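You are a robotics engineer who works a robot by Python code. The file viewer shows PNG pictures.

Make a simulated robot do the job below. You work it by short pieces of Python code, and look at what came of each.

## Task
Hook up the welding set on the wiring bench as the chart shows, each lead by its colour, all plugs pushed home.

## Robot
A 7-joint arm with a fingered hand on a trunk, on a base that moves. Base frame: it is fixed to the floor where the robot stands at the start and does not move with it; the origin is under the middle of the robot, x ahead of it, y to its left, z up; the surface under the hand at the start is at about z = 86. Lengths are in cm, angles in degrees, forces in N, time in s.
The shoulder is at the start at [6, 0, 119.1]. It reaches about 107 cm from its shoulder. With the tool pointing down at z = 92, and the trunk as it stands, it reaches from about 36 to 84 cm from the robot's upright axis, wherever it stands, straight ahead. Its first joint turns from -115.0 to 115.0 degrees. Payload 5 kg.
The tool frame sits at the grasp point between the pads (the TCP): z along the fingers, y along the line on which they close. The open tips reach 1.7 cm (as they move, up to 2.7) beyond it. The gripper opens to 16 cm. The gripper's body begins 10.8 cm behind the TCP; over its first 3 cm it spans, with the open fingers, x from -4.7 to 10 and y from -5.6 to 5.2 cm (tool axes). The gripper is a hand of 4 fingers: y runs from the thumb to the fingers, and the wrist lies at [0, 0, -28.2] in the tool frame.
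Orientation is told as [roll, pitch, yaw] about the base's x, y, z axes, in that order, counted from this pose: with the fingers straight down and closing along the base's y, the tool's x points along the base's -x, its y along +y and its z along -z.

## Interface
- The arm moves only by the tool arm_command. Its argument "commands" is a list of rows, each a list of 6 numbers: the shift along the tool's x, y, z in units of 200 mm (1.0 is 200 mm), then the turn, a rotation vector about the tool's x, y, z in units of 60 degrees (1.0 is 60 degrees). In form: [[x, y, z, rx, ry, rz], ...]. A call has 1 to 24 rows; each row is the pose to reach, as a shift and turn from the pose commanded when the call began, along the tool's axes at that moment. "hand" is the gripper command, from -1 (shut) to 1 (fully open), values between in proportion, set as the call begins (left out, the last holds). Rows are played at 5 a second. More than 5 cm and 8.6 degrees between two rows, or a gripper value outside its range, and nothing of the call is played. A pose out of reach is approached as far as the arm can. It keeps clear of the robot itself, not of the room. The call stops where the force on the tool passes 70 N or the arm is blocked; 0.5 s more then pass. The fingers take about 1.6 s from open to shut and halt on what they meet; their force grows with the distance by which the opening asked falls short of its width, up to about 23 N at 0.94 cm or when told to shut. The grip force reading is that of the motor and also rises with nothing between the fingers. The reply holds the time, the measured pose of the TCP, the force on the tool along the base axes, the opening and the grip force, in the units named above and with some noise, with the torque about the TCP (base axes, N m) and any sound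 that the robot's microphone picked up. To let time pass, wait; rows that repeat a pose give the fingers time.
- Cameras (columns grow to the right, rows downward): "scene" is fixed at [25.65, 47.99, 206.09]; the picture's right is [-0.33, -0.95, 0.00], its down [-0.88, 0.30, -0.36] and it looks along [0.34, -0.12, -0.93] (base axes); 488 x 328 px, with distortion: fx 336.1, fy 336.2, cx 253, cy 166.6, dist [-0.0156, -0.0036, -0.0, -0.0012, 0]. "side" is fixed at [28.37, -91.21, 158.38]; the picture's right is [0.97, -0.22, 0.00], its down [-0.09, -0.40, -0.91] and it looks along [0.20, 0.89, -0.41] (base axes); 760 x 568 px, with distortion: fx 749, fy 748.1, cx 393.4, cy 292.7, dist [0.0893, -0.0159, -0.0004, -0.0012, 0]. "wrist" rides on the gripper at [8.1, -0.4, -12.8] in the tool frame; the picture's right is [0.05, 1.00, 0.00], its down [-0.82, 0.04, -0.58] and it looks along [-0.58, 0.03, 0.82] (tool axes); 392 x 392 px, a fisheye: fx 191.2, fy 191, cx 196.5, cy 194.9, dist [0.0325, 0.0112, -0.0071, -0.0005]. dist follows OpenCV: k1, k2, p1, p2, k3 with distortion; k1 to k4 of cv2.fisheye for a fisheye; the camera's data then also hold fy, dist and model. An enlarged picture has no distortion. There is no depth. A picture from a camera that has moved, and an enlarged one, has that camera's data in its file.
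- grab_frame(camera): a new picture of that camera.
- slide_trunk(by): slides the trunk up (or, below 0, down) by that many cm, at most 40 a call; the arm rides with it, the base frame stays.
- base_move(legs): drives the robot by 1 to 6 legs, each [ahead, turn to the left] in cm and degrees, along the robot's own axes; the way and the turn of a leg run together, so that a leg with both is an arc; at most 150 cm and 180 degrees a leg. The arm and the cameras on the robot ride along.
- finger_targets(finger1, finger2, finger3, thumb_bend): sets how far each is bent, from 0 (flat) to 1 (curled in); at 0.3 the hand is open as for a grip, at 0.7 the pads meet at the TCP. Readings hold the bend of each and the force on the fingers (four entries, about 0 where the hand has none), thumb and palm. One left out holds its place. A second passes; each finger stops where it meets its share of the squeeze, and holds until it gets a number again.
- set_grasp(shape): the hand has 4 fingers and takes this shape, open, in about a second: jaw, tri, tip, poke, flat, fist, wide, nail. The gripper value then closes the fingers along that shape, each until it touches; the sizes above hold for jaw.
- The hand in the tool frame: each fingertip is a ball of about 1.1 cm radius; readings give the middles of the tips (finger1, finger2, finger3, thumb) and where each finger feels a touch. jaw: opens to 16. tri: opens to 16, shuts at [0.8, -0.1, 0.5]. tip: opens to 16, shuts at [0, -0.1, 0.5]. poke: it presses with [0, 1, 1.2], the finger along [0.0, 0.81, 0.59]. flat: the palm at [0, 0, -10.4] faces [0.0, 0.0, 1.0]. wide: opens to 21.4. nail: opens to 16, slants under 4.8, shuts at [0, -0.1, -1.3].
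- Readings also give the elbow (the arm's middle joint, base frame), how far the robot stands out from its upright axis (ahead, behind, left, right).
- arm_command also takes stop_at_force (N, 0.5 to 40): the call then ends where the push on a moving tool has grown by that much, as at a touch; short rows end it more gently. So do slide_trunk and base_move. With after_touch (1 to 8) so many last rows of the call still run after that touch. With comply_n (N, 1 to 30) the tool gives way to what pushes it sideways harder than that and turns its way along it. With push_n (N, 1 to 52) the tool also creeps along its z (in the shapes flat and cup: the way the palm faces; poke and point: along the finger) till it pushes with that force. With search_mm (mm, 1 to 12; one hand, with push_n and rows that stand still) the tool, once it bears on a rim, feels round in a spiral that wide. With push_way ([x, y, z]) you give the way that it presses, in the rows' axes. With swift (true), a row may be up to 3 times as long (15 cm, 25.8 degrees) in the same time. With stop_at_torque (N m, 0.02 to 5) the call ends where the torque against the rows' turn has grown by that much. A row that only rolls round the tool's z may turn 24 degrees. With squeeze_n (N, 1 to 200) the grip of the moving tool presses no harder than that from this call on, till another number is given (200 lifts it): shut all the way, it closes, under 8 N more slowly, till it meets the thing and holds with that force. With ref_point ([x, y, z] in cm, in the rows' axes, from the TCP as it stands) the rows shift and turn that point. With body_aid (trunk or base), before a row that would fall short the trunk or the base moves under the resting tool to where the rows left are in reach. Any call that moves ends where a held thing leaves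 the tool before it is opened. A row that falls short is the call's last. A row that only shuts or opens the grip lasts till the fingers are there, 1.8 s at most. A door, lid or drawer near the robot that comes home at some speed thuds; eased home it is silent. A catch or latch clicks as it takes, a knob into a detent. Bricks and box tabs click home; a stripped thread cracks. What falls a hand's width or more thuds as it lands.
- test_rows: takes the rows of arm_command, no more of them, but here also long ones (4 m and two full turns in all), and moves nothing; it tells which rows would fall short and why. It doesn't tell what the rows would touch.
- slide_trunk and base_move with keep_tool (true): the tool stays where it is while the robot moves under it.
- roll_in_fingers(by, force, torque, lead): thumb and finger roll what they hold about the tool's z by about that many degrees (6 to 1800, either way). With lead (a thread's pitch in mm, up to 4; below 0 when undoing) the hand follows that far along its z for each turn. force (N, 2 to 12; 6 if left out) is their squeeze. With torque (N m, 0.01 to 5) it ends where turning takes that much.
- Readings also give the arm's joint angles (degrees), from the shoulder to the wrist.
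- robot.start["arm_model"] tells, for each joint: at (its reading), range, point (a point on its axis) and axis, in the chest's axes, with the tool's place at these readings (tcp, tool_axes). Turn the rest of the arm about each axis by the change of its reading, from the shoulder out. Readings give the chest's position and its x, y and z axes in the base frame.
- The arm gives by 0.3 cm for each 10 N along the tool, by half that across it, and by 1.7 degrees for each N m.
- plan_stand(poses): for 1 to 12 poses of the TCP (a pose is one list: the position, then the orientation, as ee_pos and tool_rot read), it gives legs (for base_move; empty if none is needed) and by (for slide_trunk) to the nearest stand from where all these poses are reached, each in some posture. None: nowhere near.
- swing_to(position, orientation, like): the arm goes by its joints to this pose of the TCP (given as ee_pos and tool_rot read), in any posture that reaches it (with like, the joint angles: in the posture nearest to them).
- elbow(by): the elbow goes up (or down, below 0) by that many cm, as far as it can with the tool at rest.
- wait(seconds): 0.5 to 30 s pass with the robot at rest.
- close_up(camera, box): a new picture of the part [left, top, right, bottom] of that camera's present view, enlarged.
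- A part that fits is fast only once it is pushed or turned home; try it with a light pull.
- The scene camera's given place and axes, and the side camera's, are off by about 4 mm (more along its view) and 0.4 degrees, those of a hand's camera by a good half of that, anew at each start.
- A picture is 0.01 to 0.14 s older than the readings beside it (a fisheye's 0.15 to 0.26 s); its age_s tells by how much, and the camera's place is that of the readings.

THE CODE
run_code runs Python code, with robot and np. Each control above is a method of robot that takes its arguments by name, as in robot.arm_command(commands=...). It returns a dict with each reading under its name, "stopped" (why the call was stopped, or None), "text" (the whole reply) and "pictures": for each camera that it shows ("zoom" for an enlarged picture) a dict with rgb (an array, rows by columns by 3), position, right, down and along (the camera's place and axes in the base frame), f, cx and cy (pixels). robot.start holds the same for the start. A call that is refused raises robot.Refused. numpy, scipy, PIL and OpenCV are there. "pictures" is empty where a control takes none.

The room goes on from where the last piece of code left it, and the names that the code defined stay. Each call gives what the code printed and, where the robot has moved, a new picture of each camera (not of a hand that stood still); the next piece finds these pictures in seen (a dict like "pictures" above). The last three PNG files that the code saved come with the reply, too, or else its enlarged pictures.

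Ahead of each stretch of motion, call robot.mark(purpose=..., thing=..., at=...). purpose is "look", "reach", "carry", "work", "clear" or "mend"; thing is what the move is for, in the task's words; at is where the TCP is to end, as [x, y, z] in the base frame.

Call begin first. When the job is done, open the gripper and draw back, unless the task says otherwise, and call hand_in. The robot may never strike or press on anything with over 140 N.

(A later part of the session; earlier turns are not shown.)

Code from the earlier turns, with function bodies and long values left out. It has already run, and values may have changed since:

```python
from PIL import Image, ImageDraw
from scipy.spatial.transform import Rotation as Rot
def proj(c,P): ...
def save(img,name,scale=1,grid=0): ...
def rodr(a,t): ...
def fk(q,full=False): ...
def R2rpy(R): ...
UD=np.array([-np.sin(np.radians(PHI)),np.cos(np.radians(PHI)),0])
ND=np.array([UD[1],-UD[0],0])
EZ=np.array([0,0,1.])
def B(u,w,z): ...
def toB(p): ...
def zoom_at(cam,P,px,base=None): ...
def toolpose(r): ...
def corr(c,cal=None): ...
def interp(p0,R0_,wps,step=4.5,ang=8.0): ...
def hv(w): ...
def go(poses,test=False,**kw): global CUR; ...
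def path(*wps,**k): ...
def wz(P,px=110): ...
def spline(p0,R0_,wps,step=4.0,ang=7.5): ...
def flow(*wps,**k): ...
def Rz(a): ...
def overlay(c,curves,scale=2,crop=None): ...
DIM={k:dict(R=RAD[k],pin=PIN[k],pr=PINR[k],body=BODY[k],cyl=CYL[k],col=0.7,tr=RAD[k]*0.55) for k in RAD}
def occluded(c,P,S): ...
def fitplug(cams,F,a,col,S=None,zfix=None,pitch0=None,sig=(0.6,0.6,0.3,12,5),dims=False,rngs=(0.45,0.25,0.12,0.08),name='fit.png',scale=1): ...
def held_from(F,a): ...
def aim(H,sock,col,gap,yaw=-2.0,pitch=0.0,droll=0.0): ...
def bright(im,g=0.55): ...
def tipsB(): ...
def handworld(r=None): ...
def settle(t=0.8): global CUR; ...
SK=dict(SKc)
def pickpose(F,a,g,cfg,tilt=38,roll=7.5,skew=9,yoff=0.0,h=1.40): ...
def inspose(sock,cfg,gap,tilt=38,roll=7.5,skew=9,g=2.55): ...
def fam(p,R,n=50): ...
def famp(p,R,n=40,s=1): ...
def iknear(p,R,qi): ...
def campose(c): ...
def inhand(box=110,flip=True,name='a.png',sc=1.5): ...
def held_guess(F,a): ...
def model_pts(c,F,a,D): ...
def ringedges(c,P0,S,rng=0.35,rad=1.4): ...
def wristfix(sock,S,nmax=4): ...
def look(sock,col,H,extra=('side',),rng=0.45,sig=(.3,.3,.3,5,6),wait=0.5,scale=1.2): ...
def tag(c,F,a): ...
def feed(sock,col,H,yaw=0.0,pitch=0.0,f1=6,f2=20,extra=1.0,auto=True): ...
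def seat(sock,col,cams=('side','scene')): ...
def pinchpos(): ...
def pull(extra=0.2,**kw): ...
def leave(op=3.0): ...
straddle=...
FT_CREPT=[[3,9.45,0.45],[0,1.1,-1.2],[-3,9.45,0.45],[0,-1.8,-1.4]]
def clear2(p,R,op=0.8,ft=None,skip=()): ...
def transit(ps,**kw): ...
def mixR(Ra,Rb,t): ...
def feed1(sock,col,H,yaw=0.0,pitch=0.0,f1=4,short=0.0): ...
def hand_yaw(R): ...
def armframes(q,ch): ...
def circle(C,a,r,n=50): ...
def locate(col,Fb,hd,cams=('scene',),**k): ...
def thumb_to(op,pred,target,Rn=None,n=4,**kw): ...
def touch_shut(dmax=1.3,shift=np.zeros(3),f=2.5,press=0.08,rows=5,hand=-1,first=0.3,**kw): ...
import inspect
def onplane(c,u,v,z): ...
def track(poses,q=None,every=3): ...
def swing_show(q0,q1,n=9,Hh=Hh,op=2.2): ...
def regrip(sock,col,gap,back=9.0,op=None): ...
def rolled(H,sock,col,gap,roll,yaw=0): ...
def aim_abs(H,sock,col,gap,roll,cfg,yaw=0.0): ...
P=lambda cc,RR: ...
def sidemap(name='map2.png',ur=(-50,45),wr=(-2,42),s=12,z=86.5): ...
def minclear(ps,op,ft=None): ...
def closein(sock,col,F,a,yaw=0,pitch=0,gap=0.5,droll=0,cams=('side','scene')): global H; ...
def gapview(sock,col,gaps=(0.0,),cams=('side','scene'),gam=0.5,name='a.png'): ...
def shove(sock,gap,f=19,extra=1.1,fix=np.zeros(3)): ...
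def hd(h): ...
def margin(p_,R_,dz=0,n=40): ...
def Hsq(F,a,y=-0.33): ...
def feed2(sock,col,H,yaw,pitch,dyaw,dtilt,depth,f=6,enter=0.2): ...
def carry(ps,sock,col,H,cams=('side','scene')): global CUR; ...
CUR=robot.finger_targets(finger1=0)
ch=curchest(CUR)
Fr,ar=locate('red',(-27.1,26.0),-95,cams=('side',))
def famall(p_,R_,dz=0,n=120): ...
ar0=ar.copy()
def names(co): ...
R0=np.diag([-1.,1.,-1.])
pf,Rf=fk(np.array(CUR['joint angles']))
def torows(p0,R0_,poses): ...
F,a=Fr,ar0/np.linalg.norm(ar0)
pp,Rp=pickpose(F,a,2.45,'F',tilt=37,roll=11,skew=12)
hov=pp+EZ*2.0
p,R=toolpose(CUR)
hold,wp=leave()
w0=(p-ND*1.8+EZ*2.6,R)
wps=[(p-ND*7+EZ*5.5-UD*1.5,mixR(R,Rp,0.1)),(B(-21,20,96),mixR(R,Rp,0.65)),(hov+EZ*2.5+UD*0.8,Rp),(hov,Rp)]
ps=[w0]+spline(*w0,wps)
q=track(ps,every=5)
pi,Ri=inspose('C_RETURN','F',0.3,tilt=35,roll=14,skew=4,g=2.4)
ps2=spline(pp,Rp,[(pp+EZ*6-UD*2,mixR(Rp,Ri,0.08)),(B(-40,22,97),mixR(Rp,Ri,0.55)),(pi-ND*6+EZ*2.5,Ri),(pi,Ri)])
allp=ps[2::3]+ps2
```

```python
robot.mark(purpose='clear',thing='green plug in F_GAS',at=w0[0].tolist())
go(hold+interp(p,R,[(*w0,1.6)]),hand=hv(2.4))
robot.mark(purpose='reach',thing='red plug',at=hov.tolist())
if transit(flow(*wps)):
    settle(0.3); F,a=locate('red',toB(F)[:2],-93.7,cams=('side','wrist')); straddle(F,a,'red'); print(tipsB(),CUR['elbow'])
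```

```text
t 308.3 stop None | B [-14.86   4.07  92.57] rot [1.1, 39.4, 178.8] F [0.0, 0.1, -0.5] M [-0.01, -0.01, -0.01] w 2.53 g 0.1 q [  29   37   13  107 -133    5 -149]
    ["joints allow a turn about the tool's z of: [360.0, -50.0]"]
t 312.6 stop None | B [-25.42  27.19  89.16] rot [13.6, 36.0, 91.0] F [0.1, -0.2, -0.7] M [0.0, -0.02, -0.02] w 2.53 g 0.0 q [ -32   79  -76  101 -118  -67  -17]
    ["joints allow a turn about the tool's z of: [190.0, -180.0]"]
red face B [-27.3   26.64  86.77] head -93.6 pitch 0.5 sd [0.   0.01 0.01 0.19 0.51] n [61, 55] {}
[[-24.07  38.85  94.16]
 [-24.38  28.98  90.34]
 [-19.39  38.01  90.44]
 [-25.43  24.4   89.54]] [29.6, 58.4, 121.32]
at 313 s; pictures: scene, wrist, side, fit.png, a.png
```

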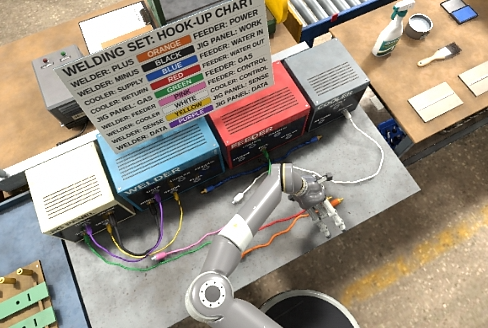

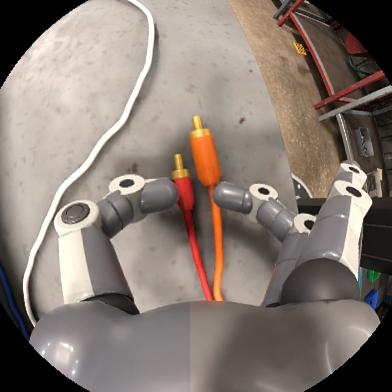

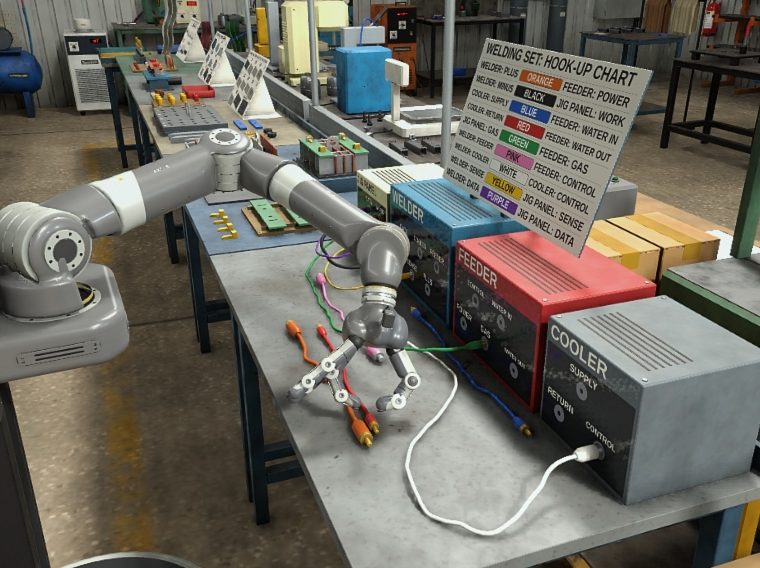

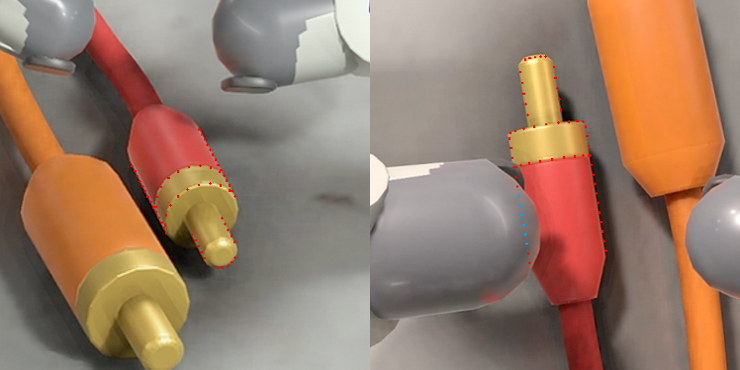

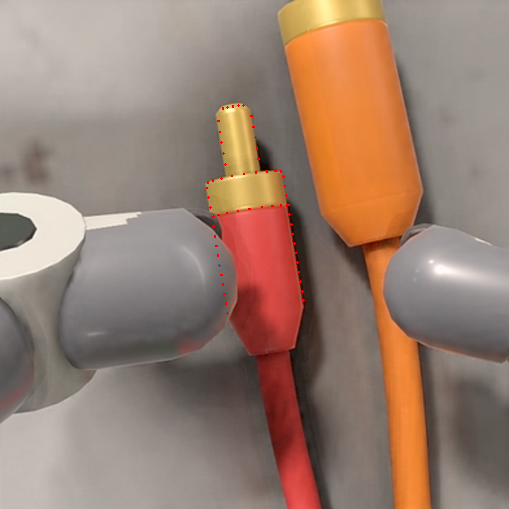

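```python
p,R=toolpose(CUR); yh=R[:,1].copy(); yh[2]=0; yh/=np.linalg.norm(yh); a0=a.copy(); a0[2]=0; sh=-yh*0.78-a0*0.1
go(path((p+sh-EZ*0.7,R,0.6),(p+sh-EZ*2.9,R,0.32)),stop_at_force=2.5); print(tipsB(),CUR['finger forces'])
zw=inhand(flip=False)
```

```text
t 315.0 stop stopped in row 9: the force on the tool changed by as much as was asked; the commanded pose now lies on the row's line, as far along as the tool got | B [-25.59  26.4   86.69] rot [13.6, 36.0, 91.0] F [0.9, 0.2, 2.6] M [0.02, 0.03, -0.03] w 2.47 g 0.0 q [ -31   81  -74   99 -117  -66  -15]
    ['touch: [-, -, -, [-0.77, -2.61, -0.18]]', "joints allow a turn about the tool's z of: [190.0, -180.0]", "stopped in row 9: the force on the tool changed by as much as was asked; the commanded pose now lies on the row's line, as far along as the tool got"]
[[-24.08  38.02  91.86]
 [-24.38  28.14  88.08]
 [-19.39  37.16  88.16]
 [-25.44  23.56  87.3 ]] [0.0, 0.1, 0.1, 0.0, 0.9, 0.0]
at 315 s; pictures: scene, wrist, side, a.png
```

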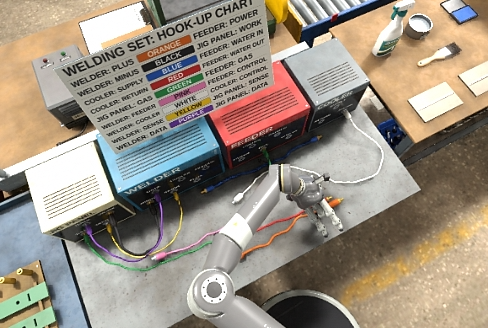

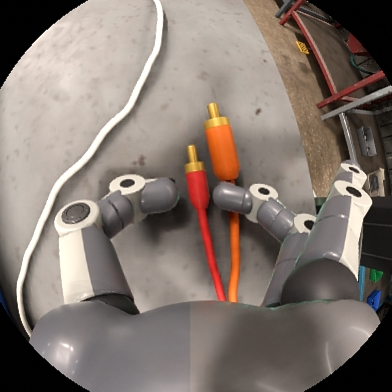

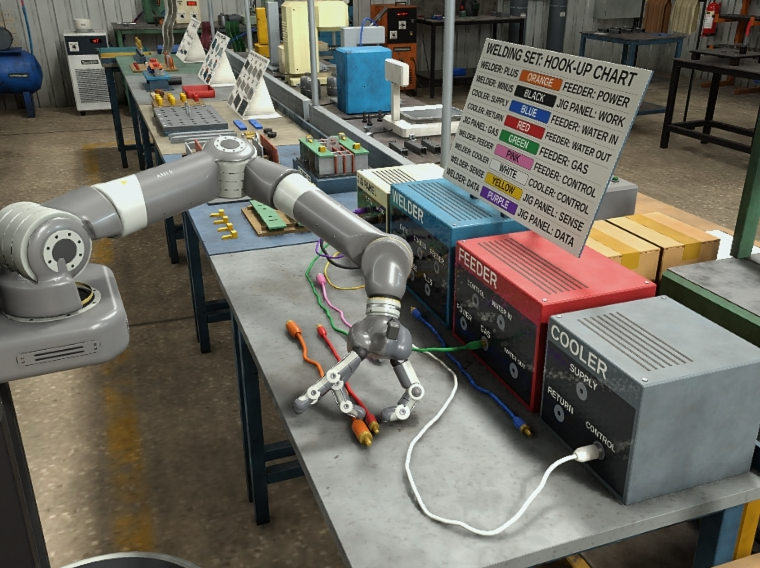

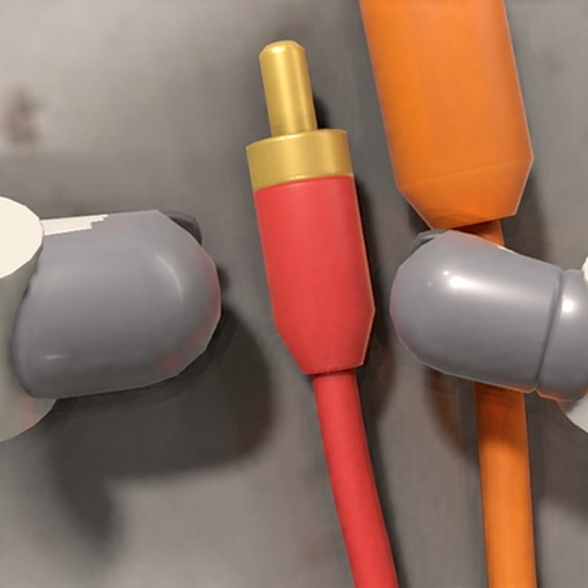

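```python
p,R=toolpose(CUR)
go([(p+yh*0.1,R),(p+yh*0.2,R)]+[(p+yh*0.2-EZ*0.03,R)]*3,hand=-1); print(CUR['fingertips'],CUR['finger forces'],CUR['bend']); print(tipsB()[[1,3]])
zw=inhand(flip=False)
```

```text
t 316.5 stop None | B [-25.35  26.65  86.82] rot [13.7, 36.0, 91.1] F [-0.5, 0.6, 2.4] M [0.01, 0.07, 0.01] w 0.85 g 9.6 q [ -31   81  -74   99 -117  -66  -16]
    ['mean force: [-0.51, 0.09, 3.41]', 'touch: [-, [-0.45, 0.71, -0.21], -, [0.12, -0.88, -0.11]]', "joints allow a turn about the tool's z of: [190.0, -180.0]"]
[[2.99, 11.79, -1.04], [-0.02, 1.45, -1.26], [-3.02, 11.68, -0.78], [0.03, -1.75, -1.39]] [0.0, 6.3, 0.1, 0.1, 6.2, 0.0] [0.08, 0.73, 0.08, 0.58]
[[-24.28  27.64  88.08]
 [-25.08  24.57  87.59]]
at 316 s; pictures: scene, wrist, side, a.png
```

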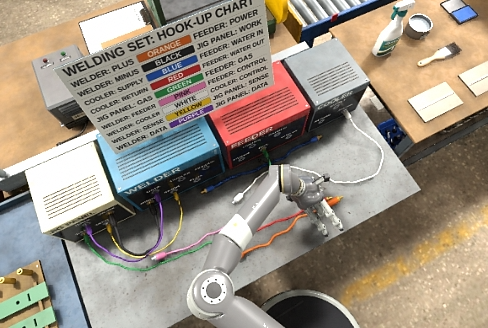

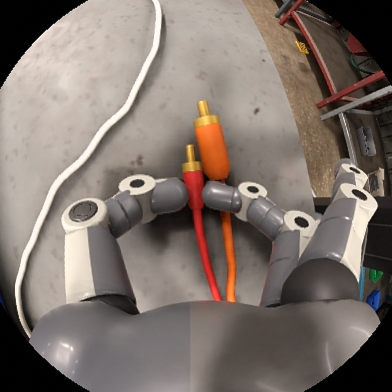

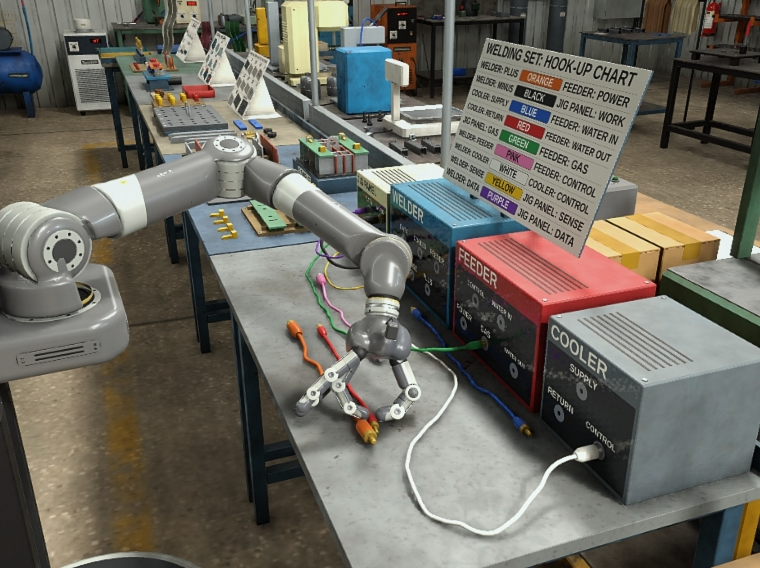

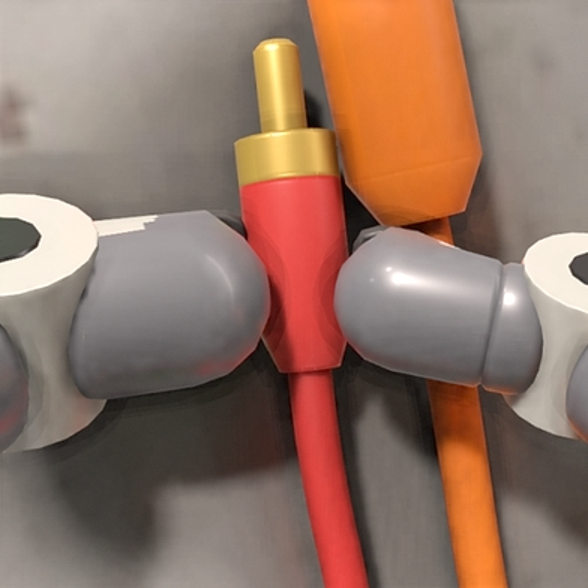

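```python
p,R=toolpose(CUR); H=Hsq(F,a); print(H)
robot.mark(purpose='carry',thing='red plug to C_RETURN',at=(SK['C_RETURN']-ND*5).tolist())
go([(p,R)]*2+path((p+EZ*0.6,R,0.3),(p+EZ*3-UD*0.5,R,1.2))); print(CUR['fingertips'],CUR['finger forces'],CUR['bend'])
settle(0.2); p,R=toolpose(CUR); Fq=p+R@H[0]; aq=R@H[1]
cams=[corr(wz(Fq-aq*1.5,90)),corr(zoom_at('side',Fq-aq*0.5,126))]
for c in cams: c['rgb']=bright(c['rgb'],0.65); tag(c,Fq,aq)
S=handworld(); S[:,3]-=0.2
F,a,d=fitplug(cams,Fq,aq,'red',S,sig=(.3,.3,.3,5,6),rngs=(0.35,0.25,0.12,0.08)); H=held_from(F,a); print(H)
```

```text
(array([ 1.49, -0.33,  0.92]), array([0.83, 0.  , 0.56]))
t 319.0 stop None | B [-26.09  26.62  89.59] rot [13.7, 36.0, 91.0] F [-1.0, -0.5, -0.4] M [-0.02, 0.04, 0.01] w 0.55 g 10.5 q [ -31   79  -76  100 -118  -68  -16]
    ['touch: [-, [-0.47, 0.58, -0.23], -, [-0.08, -1.02, -0.13]]', "joints allow a turn about the tool's z of: [190.0, -180.0]"]
[[3.0, 9.6, 0.44], [0.0, 1.3, -1.16], [-2.97, 9.53, 0.35], [-0.04, -1.77, -1.36]] [0.0, 9.1, 0.0, 0.0, 8.9, 0.1] [0.26, 0.73, 0.26, 0.59]
red face B [-27.95  26.79  89.74] head -102.5 pitch 6.7 sd [0.   0.01 0.01 0.23 0.63] n [51, 59] {}
(array([ 1.7 , -0.27,  0.81]), array([ 0.87, -0.03,  0.5 ]))
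at 319 s; pictures: scene, wrist, side, fit.png
```

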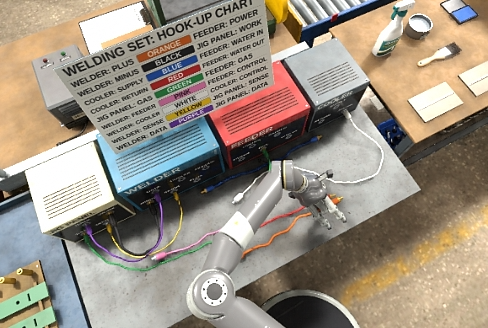

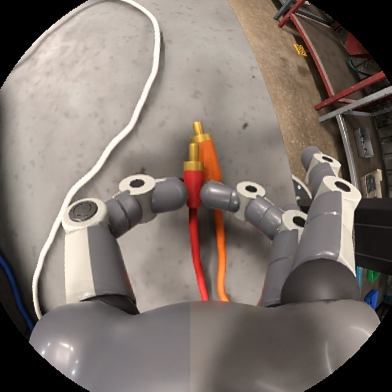

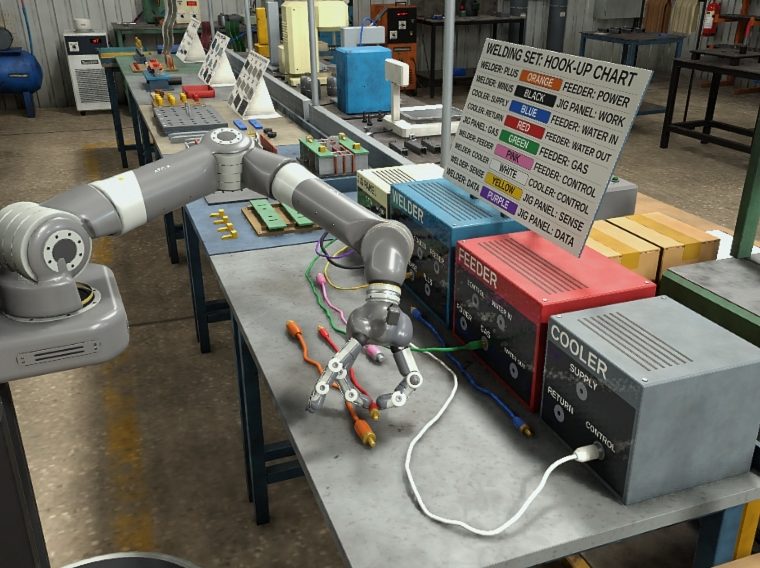

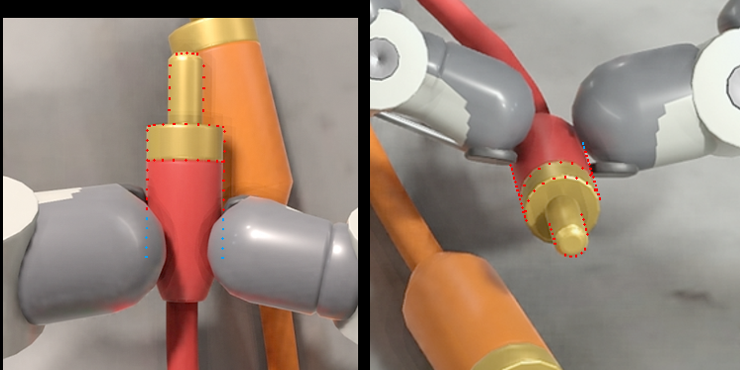

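```python
p,R=toolpose(CUR)
pa,Ra=aim_abs(H,'C_RETURN','red',2.3,14,'F',yaw=-3); tip=pa+Ra@(H[0]+H[1]*1.45); Ra=rodr(-UD,np.radians(3))@Ra; pa=tip-Ra@(H[0]+H[1]*1.45); print(toB(pa),R2rpy(Ra))
ps=spline(p,R,[(B(-31,26.3,93.5),mixR(R,Ra,0.08)),(B(-41.5,22.5,96),mixR(R,Ra,0.5)),(pa-ND*3.5+EZ*2.5,Ra),(pa,Ra)],step=3.2,ang=7)
print(len(ps),minclear(ps[1:],1.0,FT_CREPT)); track(ps+[(pa+ND*3.5,Ra)],every=5)
t=go((ps+[(pa+ND*3.5,Ra)])[-24:],test=True); print(t[:200])
if t.startswith('every'): F,a=carry(ps,'C_RETURN','red',H)
```

```text
[-40.13   5.27  90.73] [  16.3    32.32 -168.29]
17 {'table': 3.83, 'panel': 2.63, 'plug': (1.4, 'C_CONTROL'), 'cord': (-0.2, 'C_CONTROL')}
0 [-28.31  26.53  91.54] [ -30   77  -77  100 -119  -65  -23] 0.0
5 [-39.38  24.36  95.64] [ -20   65  -73  105 -118  -37  -78] 0.01
10 [-41.07  18.62  95.6 ] [   2   43  -46  106 -112  -15 -140] 0.0
15 [-40.13   7.69  92.65] [  23   47  -22   88 -109  -24 -170] 0.0
17 [-40.13   1.77  90.73] [  20   56  -26   76 -112  -28 -158] 0.0
every row is in reach
fingertips at the last pose, as now bent (base frame): [[78.5, -6.5, 94.5], [74.8, 1.3, 92.2], [73.5, -7.5, 91.3], [74.5, 4.4, 91.6]]
t 323.1 stop None | B [-40.1    5.28  90.93] rot [16.0, 32.4, -168.4] F [0.3, 0.0, -0.3] M [-0.02, 0.07, 0.0] w 0.42 g 10.1 q [  22   51  -22   83 -110  -25 -166]
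    ['touch: [-, [-0.36, 0.52, -0.26], -, [-0.57, -1.0, -0.13]]', "joints allow a turn about the tool's z of: [340.0, -40.0]"]
[[2.99, 9.37, 0.57], [0.06, 1.2, -1.22], [-3.0, 9.39, 0.46], [-0.04, -1.77, -1.36]] [0.1, 14.7, 0.0, 0.0, 15.1, 0.0]
[[3.04, 12.08, -1.25], [0.04, 1.31, -1.1], [-2.94, 12.0, -1.12], [-0.04, -1.77, -1.36]] [0.2, 9.1, 0.0, 0.1, 9.4, 0.0]
rings [('C_RETURN', 36), ('C_SUPPLY', 46), ('F_WOUT', 41)] fix [ 0.06  0.07 -0.04 -0.01  0.02 -0.07] rms 0.01
red face B [-40.07   3.39  91.  ] head -3.3 pitch 11.9 sd [0.01 0.01 0.01 0.3  0.53] n [51, 23, 23] {}
tip - socket (u,w,z) [-0.09  2.34  0.3 ]
at 324 s; pictures: scene, wrist, side, fit.png
```

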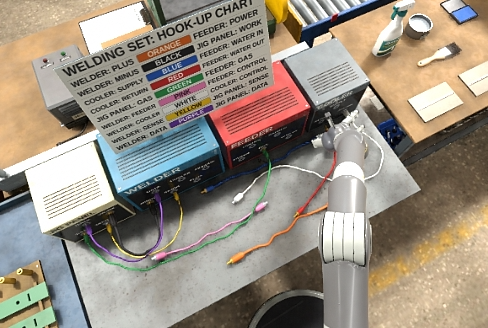

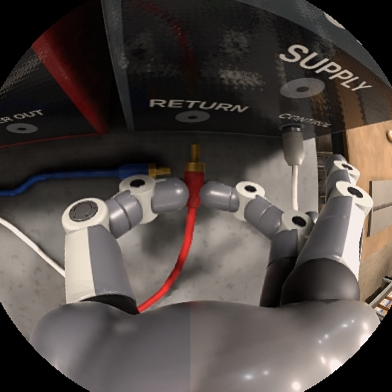

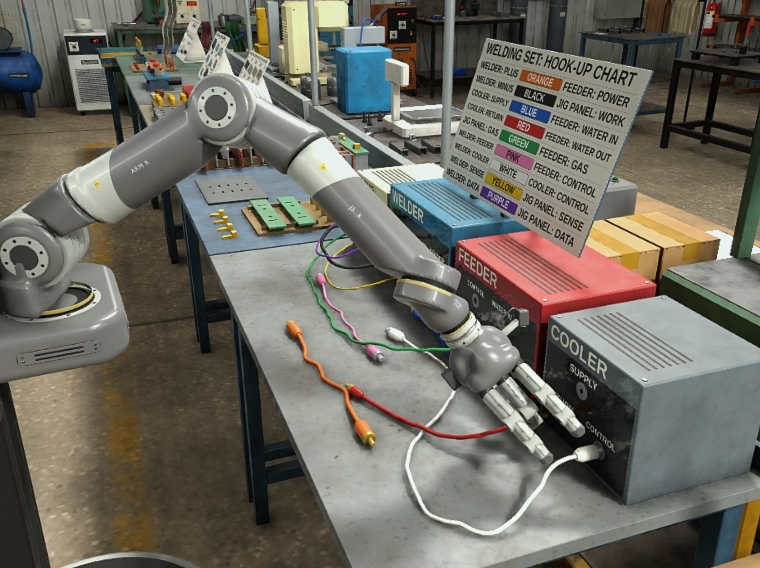

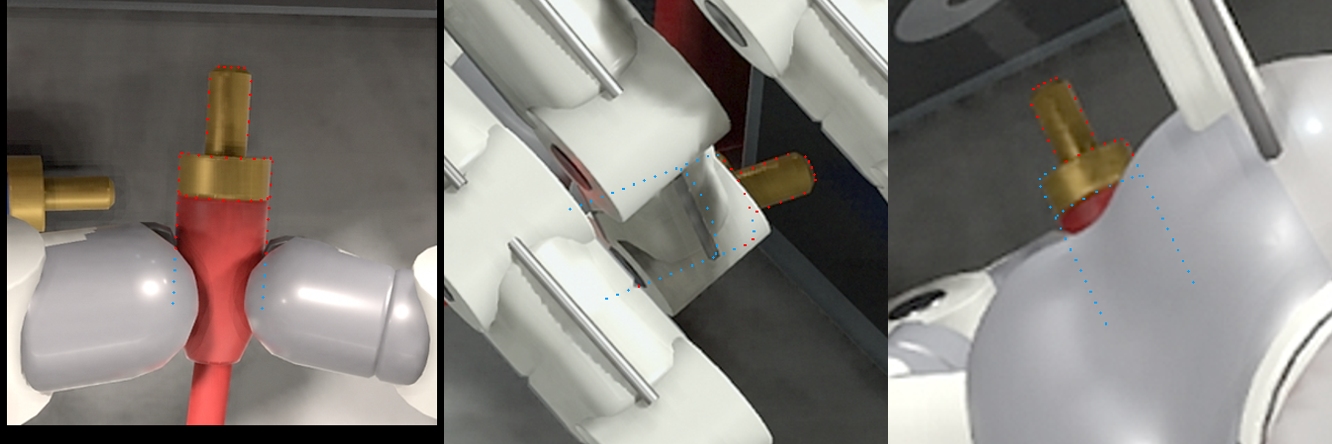

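```python
H=held_from(F,a)
for pt_ in (8,9,10): print(pt_,clear2(*aim(H,'C_RETURN','red',-0.35,yaw=-3.5,pitch=pt_),0.9,CUR['fingertips']))
F,a=closein('C_RETURN','red',F,a,yaw=-3.5,pitch=9.5)
```

```text
8 {'table': 3.88, 'panel': -0.38, 'plug': (2.4, 'C_CONTROL'), 'cord': (1.0, 'C_CONTROL')}
9 {'table': 3.81, 'panel': -0.11, 'plug': (2.4, 'C_CONTROL'), 'cord': (0.9, 'C_CONTROL')}
10 {'table': 3.74, 'panel': 0.16, 'plug': (2.3, 'C_CONTROL'), 'cord': (0.8, 'C_CONTROL')}
H (array([ 1.65, -0.12,  0.8 ]), array([0.93, 0.01, 0.37])) at the catch {'table': 3.77, 'panel': -0.63, 'plug': (1.8, 'C_CONTROL'), 'cord': (0.8, 'C_CONTROL')} 5.1
t 325.3 stop None | B [-40.28   3.48  90.62] rot [16.1, 30.1, -168.7] F [0.9, 0.2, 0.5] M [0.02, -0.02, 0.0] w 12.85 g 8.6 q [  19   55  -28   78 -114  -30 -155]
    ['touch: [-, [-0.35, 0.55, -0.11], -, [-0.69, -0.96, -0.11]]', "joints allow a turn about the tool's z of: [330.0, -40.0]"]
rings [('C_RETURN', 58), ('C_SUPPLY', 72), ('F_WOUT', 41)] fix [-0.1  -0.02 -0.04 -0.06 -0.09 -0.11] rms 0.012
red face B [-40.13   1.45  90.61] head -3.1 pitch 12.9 sd [0.01 0.01 0.02 0.36 0.94] n [53, 19, 10] {}
tip - socket (u,w,z) [-0.13  0.4  -0.06]
at 325 s; pictures: scene, wrist, side, fit.png
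```

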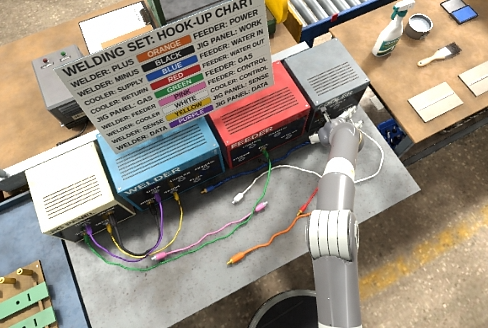

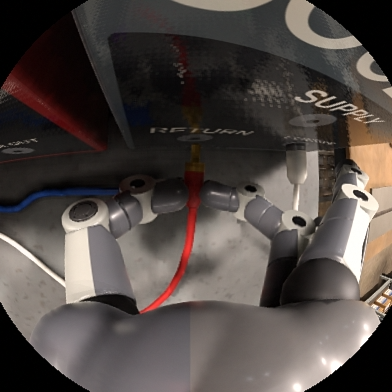

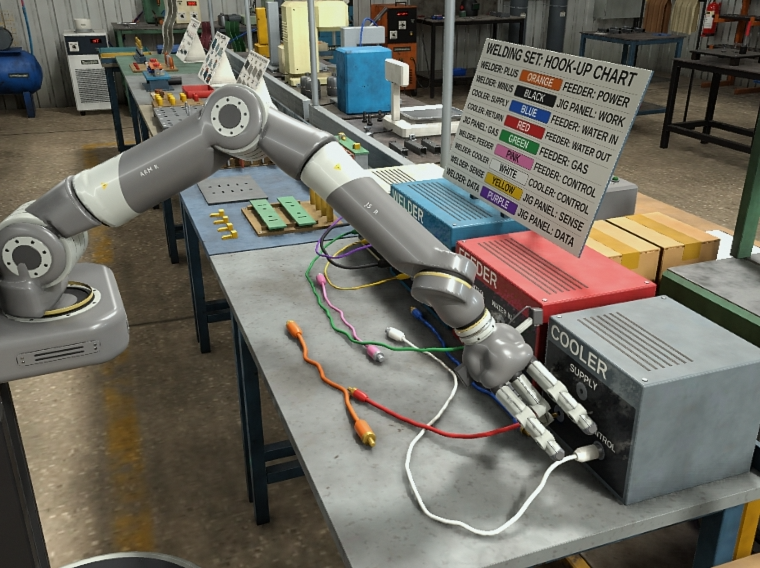

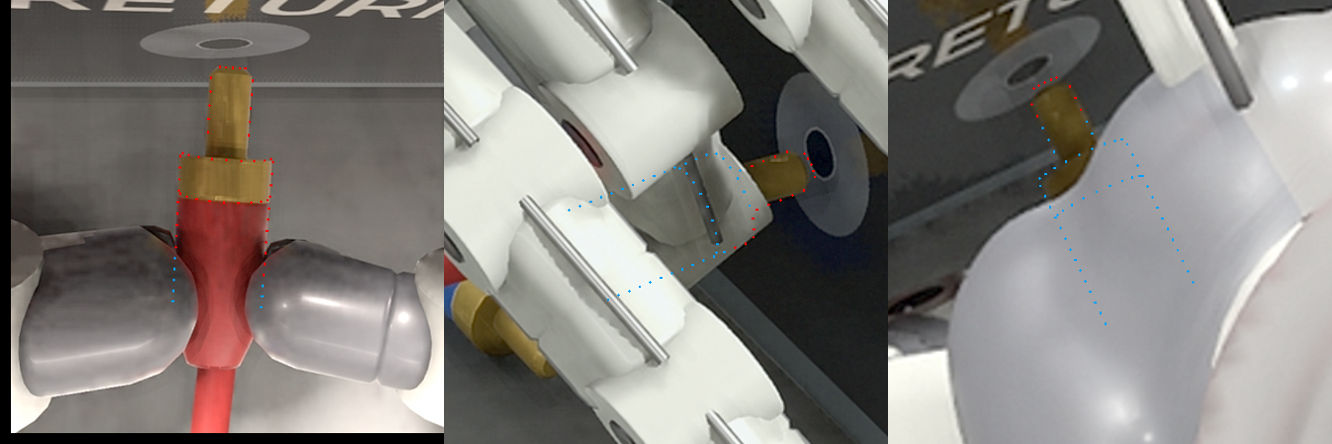

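```python
def tipview(sock,col,hyps,cams=('side','wrist'),name='a.png',hwcm=1.7):
    ims=[]; th=np.linspace(0,2*np.pi,24,endpoint=False); cir=lambda c,r:c+r*(np.outer(np.cos(th),UD)+np.outer(np.sin(th),EZ))
    for c in cams:
        z=corr(zoom_at(c,SK[sock]-ND*0.5,{'side':100,'scene':50}[c])) if c!='wrist' else corr(wz(SK[sock]-ND*0.5,66)); z['rgb']=bright(z['rgb'],0.55)
        ov=[(proj(z,cir(SK[sock],DIM[col]['pr']+0.04)),(255,255,0))]+[(proj(z,cir(SK[sock]+UD*h[0]-ND*h[1]+EZ*h[2],DIM[col]['pr'])),k) for h,k in zip(hyps,((255,0,0),(0,255,0),(0,160,255)))]
        ppc=z['f']/np.linalg.norm(SK[sock]-z['position']); cen=proj(z,SK[sock]-ND*0.6); hw=hwcm*ppc
        ims.append(np.array(overlay(z,ov,6,[cen[0]-hw,cen[1]-hw,cen[0]+hw,cen[1]+hw]).resize((600,600),Image.LANCZOS)))
    save(np.hstack(ims),name)
tipview('C_RETURN','red',[(-0.13,0.5,-0.06),(-0.13,0.5,-0.25)])
```

```text
at 325 s; pictures: a.png
```

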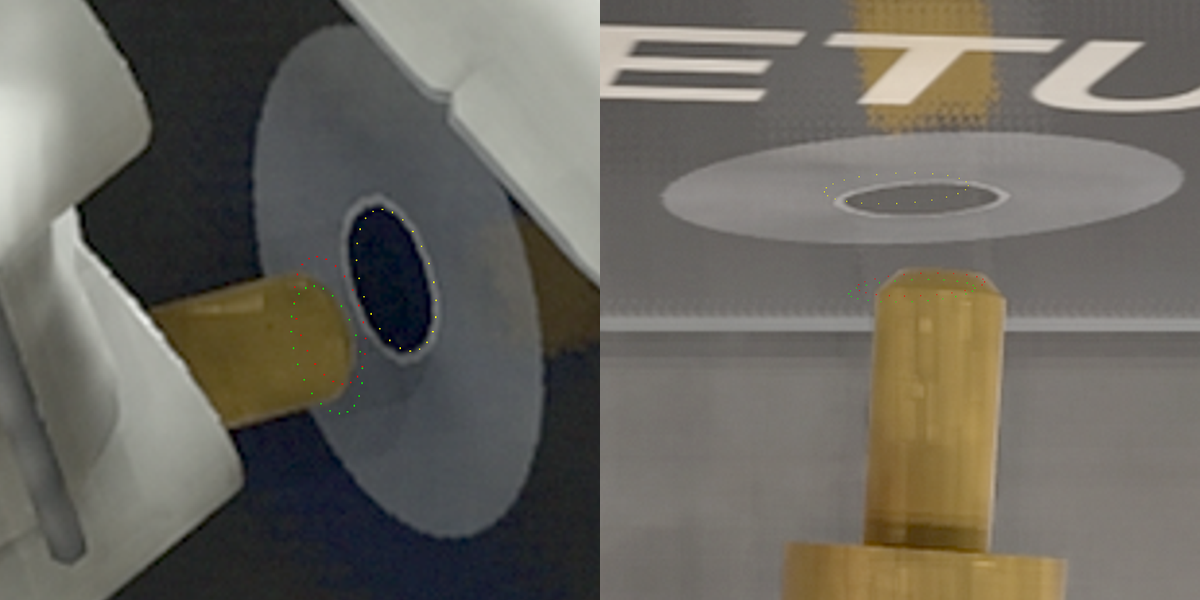

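```python
H=held_from(F,a); p,R=toolpose(CUR); pv=np.array([-0.45,-0.2,-0.15]); c=p+R@pv
def Pp(dc,dt,dy): RR=Rz(dy)@rodr(-UD,np.radians(dt))@R; return (c+dc-RR@pv,RR)
d=UD*0.15+EZ*0.13
ps=[Pp(d+ND*0.15,0,0),Pp(d+ND*0.35,0,0),Pp(d+ND*0.55,0,0),Pp(d+ND*0.74+EZ*0.04,0,0),Pp(d+ND*0.84+EZ*0.2-UD*0.04,1,0),Pp(d+ND*0.94+EZ*0.4-UD*0.08,2.3,-0.3),Pp(d+ND*1.05+EZ*0.58-UD*0.12,3.6,-0.7),Pp(d+ND*1.22+EZ*0.62-UD*0.14,4.5,-1.2),Pp(d+ND*1.4+EZ*0.62-UD*0.14,5,-1.8),Pp(d+ND*1.58+EZ*0.62-UD*0.14,5.2,-2.2)]
print([clear2(*q,0.9,CUR['fingertips'])['panel'] for q in ps],go(ps,test=True)[:40])
robot.mark(purpose='work',thing='red plug into C_RETURN',at=ps[-1][0].tolist())
go(ps,stop_at_force=5.5); print(toB(CUR['ee_pos'])-toB(p),CUR['finger forces'])
settle(0.1); gapview('C_RETURN','red',(0.55,),cams=('wrist','side'))
```

```text
[0.76, 0.56, 0.36, 0.17, 0.35, 0.58, 0.8, 0.85, 0.76, 0.61] every row is in reach
fingertips at the 
t 327.8 stop stopped in row 10: the force on the tool changed by as much as was asked; the commanded pose now lies on the row's line, as far along as the tool got | B [-40.06   2.35  91.5 ] rot [16.1, 34.9, -170.1] F [-2.3, 1.1, -0.8] M [0.0, -0.02, 0.02] w 12.84 g 8.9 q [  21   53  -23   79 -110  -24 -163]
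    ['touch: [-, [-0.65, 0.56, -0.05], -, [-0.42, -0.89, -0.26]]', "joints allow a turn about the tool's z of: [330.0, -40.0]", "stopped in row 10: the force on the tool changed by as much as was asked; the commanded pose now lies on the row's line, as far along as the tool got"]
[ 0.2  -1.07  0.86] [0.0, 8.7, 0.0, 0.1, 9.8, 0.0]
at 328 s; pictures: scene, wrist, side, a.png
```

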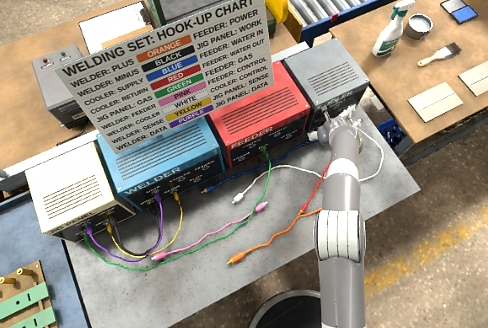

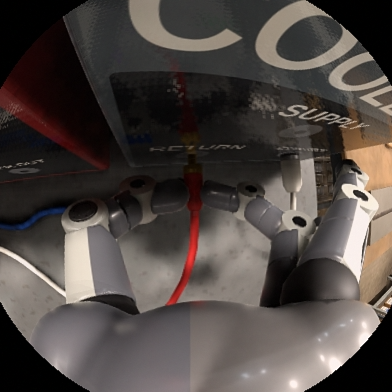

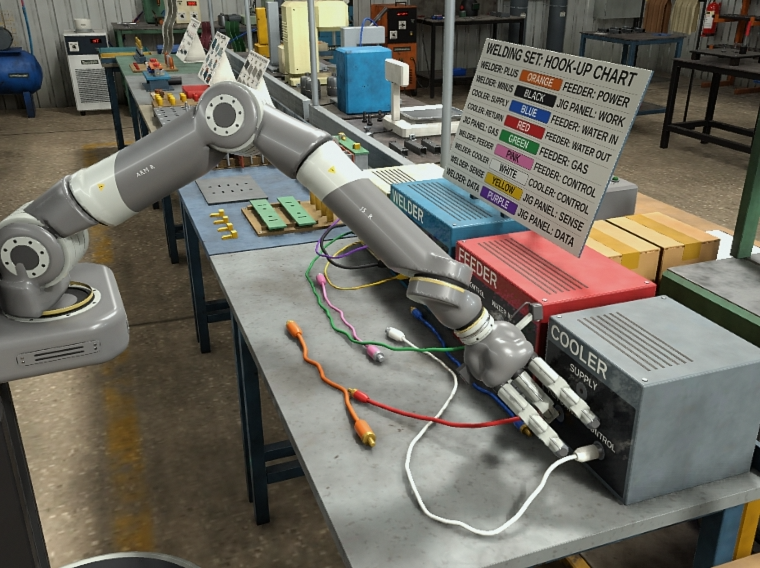

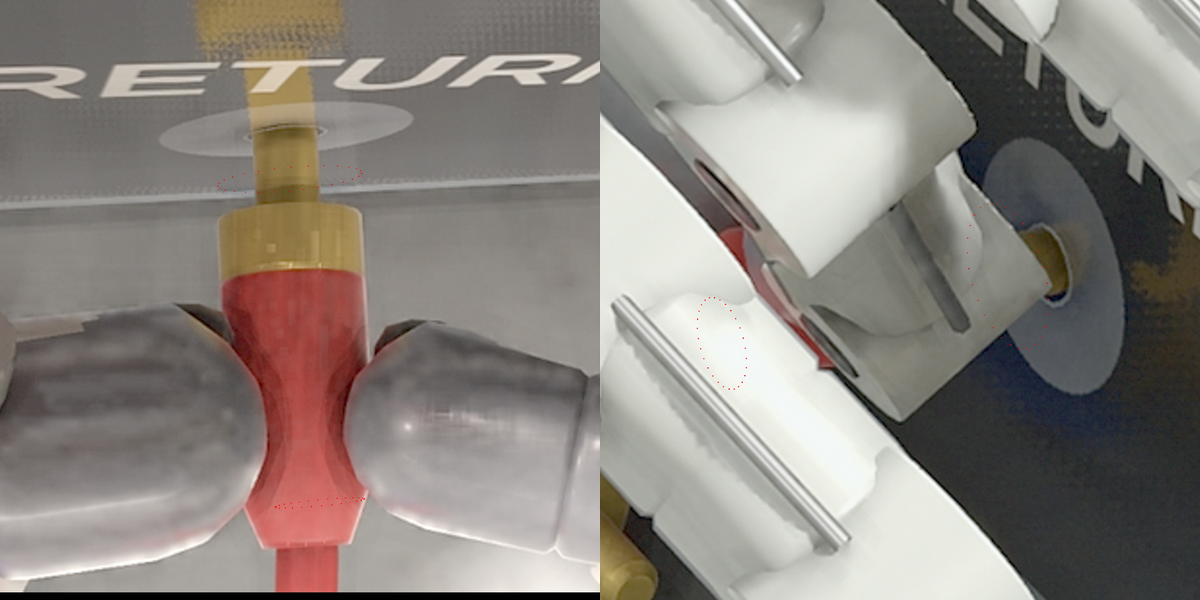

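```python
p,R=toolpose(CUR); H2=(R.T@(SK['C_RETURN']-ND*1.0+EZ*0.08-p),R.T@rodr(-UD,np.radians(-3))@ND)
F,a,_=look('C_RETURN','red',H2,('side','scene'),wait=0.0,rng=0.3); print(toB(F)-toB(SK['C_RETURN']),toB(F-a*2)-toB(SK['C_RETURN']))
gapview('C_RETURN','red',(1.0,),cams=('side','scene'))
```

```text
rings [('C_RETURN', 56), ('C_SUPPLY', 72), ('F_WOUT', 44)] fix [ 0.02 -0.02 -0.02 -0.04 -0.07 -0.09] rms 0.011
red face B [-40.     0.56  91.05] head -1.5 pitch 0.5 sd [0.01 0.01 0.02 0.45 0.61] n [50, 23, 19] {}
tip - socket (u,w,z) [ 0.03 -0.52  0.07]
[0.07 0.93 0.06] [0.12 2.92 0.04]
at 328 s; pictures: fit.png, a.png
```

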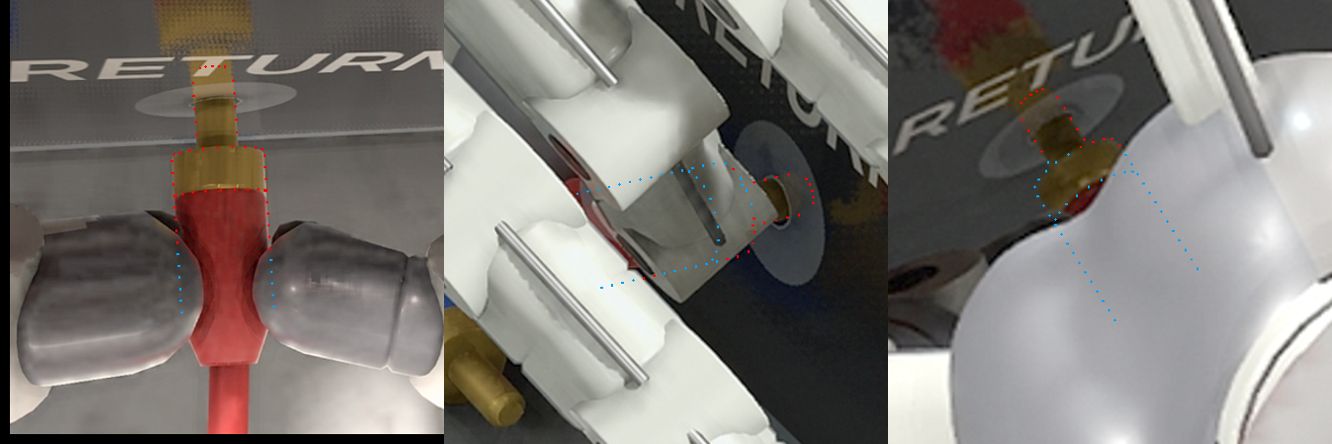

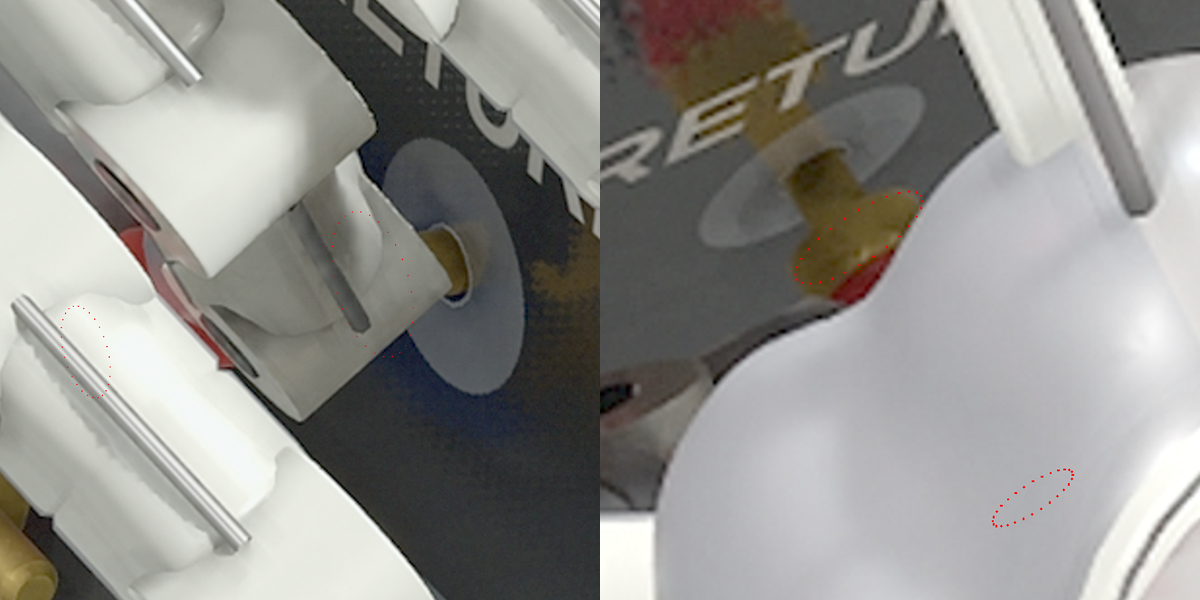

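```python
p,R=toolpose(CUR); d=-UD*0.08-EZ*0.22
ps=[(p+d*0.7,R),(p+d+ND*0.08,R)]+[(p+d+ND*s,R) for s in (0.22,0.36,0.5,0.62)]
print(go(ps,test=True)[:40],clear2(*ps[-1],0.9,CUR['fingertips']))
go(ps,stop_at_force=6.5)
settle(0.1); gapview('C_RETURN','red',(0.55,),cams=('wrist','scene'))
```

```text
every row is in reach
fingertips at the  {'table': 4.28, 'panel': 0.38, 'plug': (2.5, 'C_CONTROL'), 'cord': (1.4, 'C_CONTROL')}
t 329.5 stop None | B [-40.12   1.84  91.28] rot [16.0, 35.0, -170.7] F [-2.3, 0.3, -0.8] M [-0.01, 0.0, 0.0] w 12.84 g 9.4 q [  21   54  -24   78 -110  -24 -160]
    ['touch: [-, [-0.67, 0.6, -0.07], -, [-0.51, -0.84, -0.25]]', "joints allow a turn about the tool's z of: [330.0, -40.0]"]
at 330 s; pictures: scene, wrist, side, a.png
```

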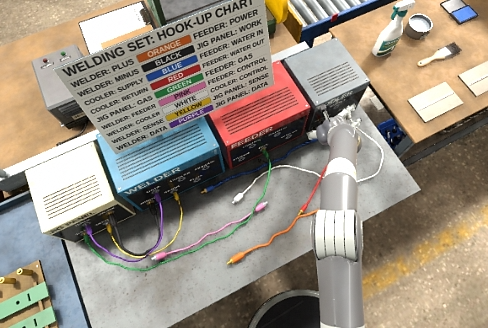

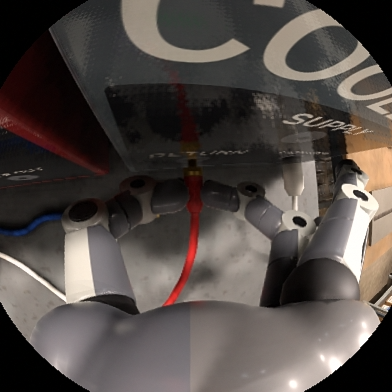

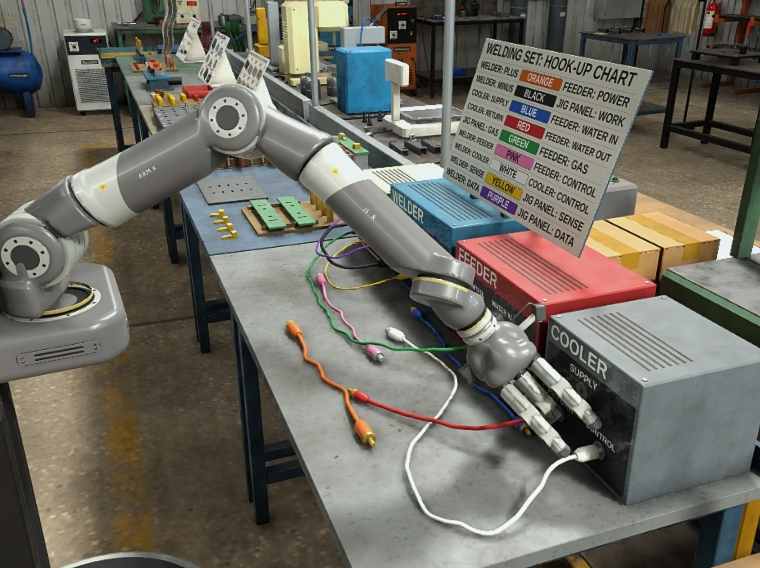

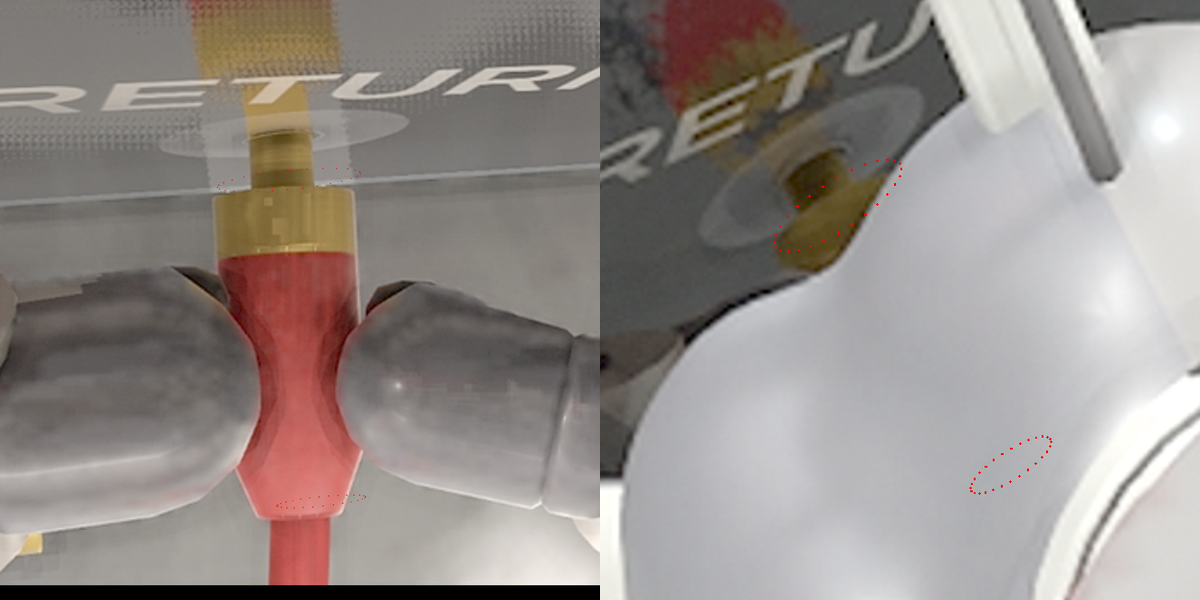

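```python
regrip('C_RETURN','red',0.7,back=10.5,op=2.7)
zw=inhand(flip=False)
```

```text
home clearance {'table': 2.96, 'panel': 0.22, 'plug': (0.4, 'C_CONTROL'), 'cord': (-0.5, 'C_CONTROL')} 10.5
t 332.1 stop None | B [-40.81   2.82  90.44] rot [16.3, 35.5, -172.6] F [0.5, 1.2, 0.7] M [-0.05, 0.0, 0.0] w 2.67 g 0.0 q [  22   54  -22   80 -108  -21 -163]
    ['touch: [-, -, -, [0.08, -1.52, -1.22]]', "joints allow a turn about the tool's z of: [340.0, -40.0]"]
pinch - axis [-0.    3.87  0.32]
at 332 s; pictures: scene, wrist, side, a.png
```

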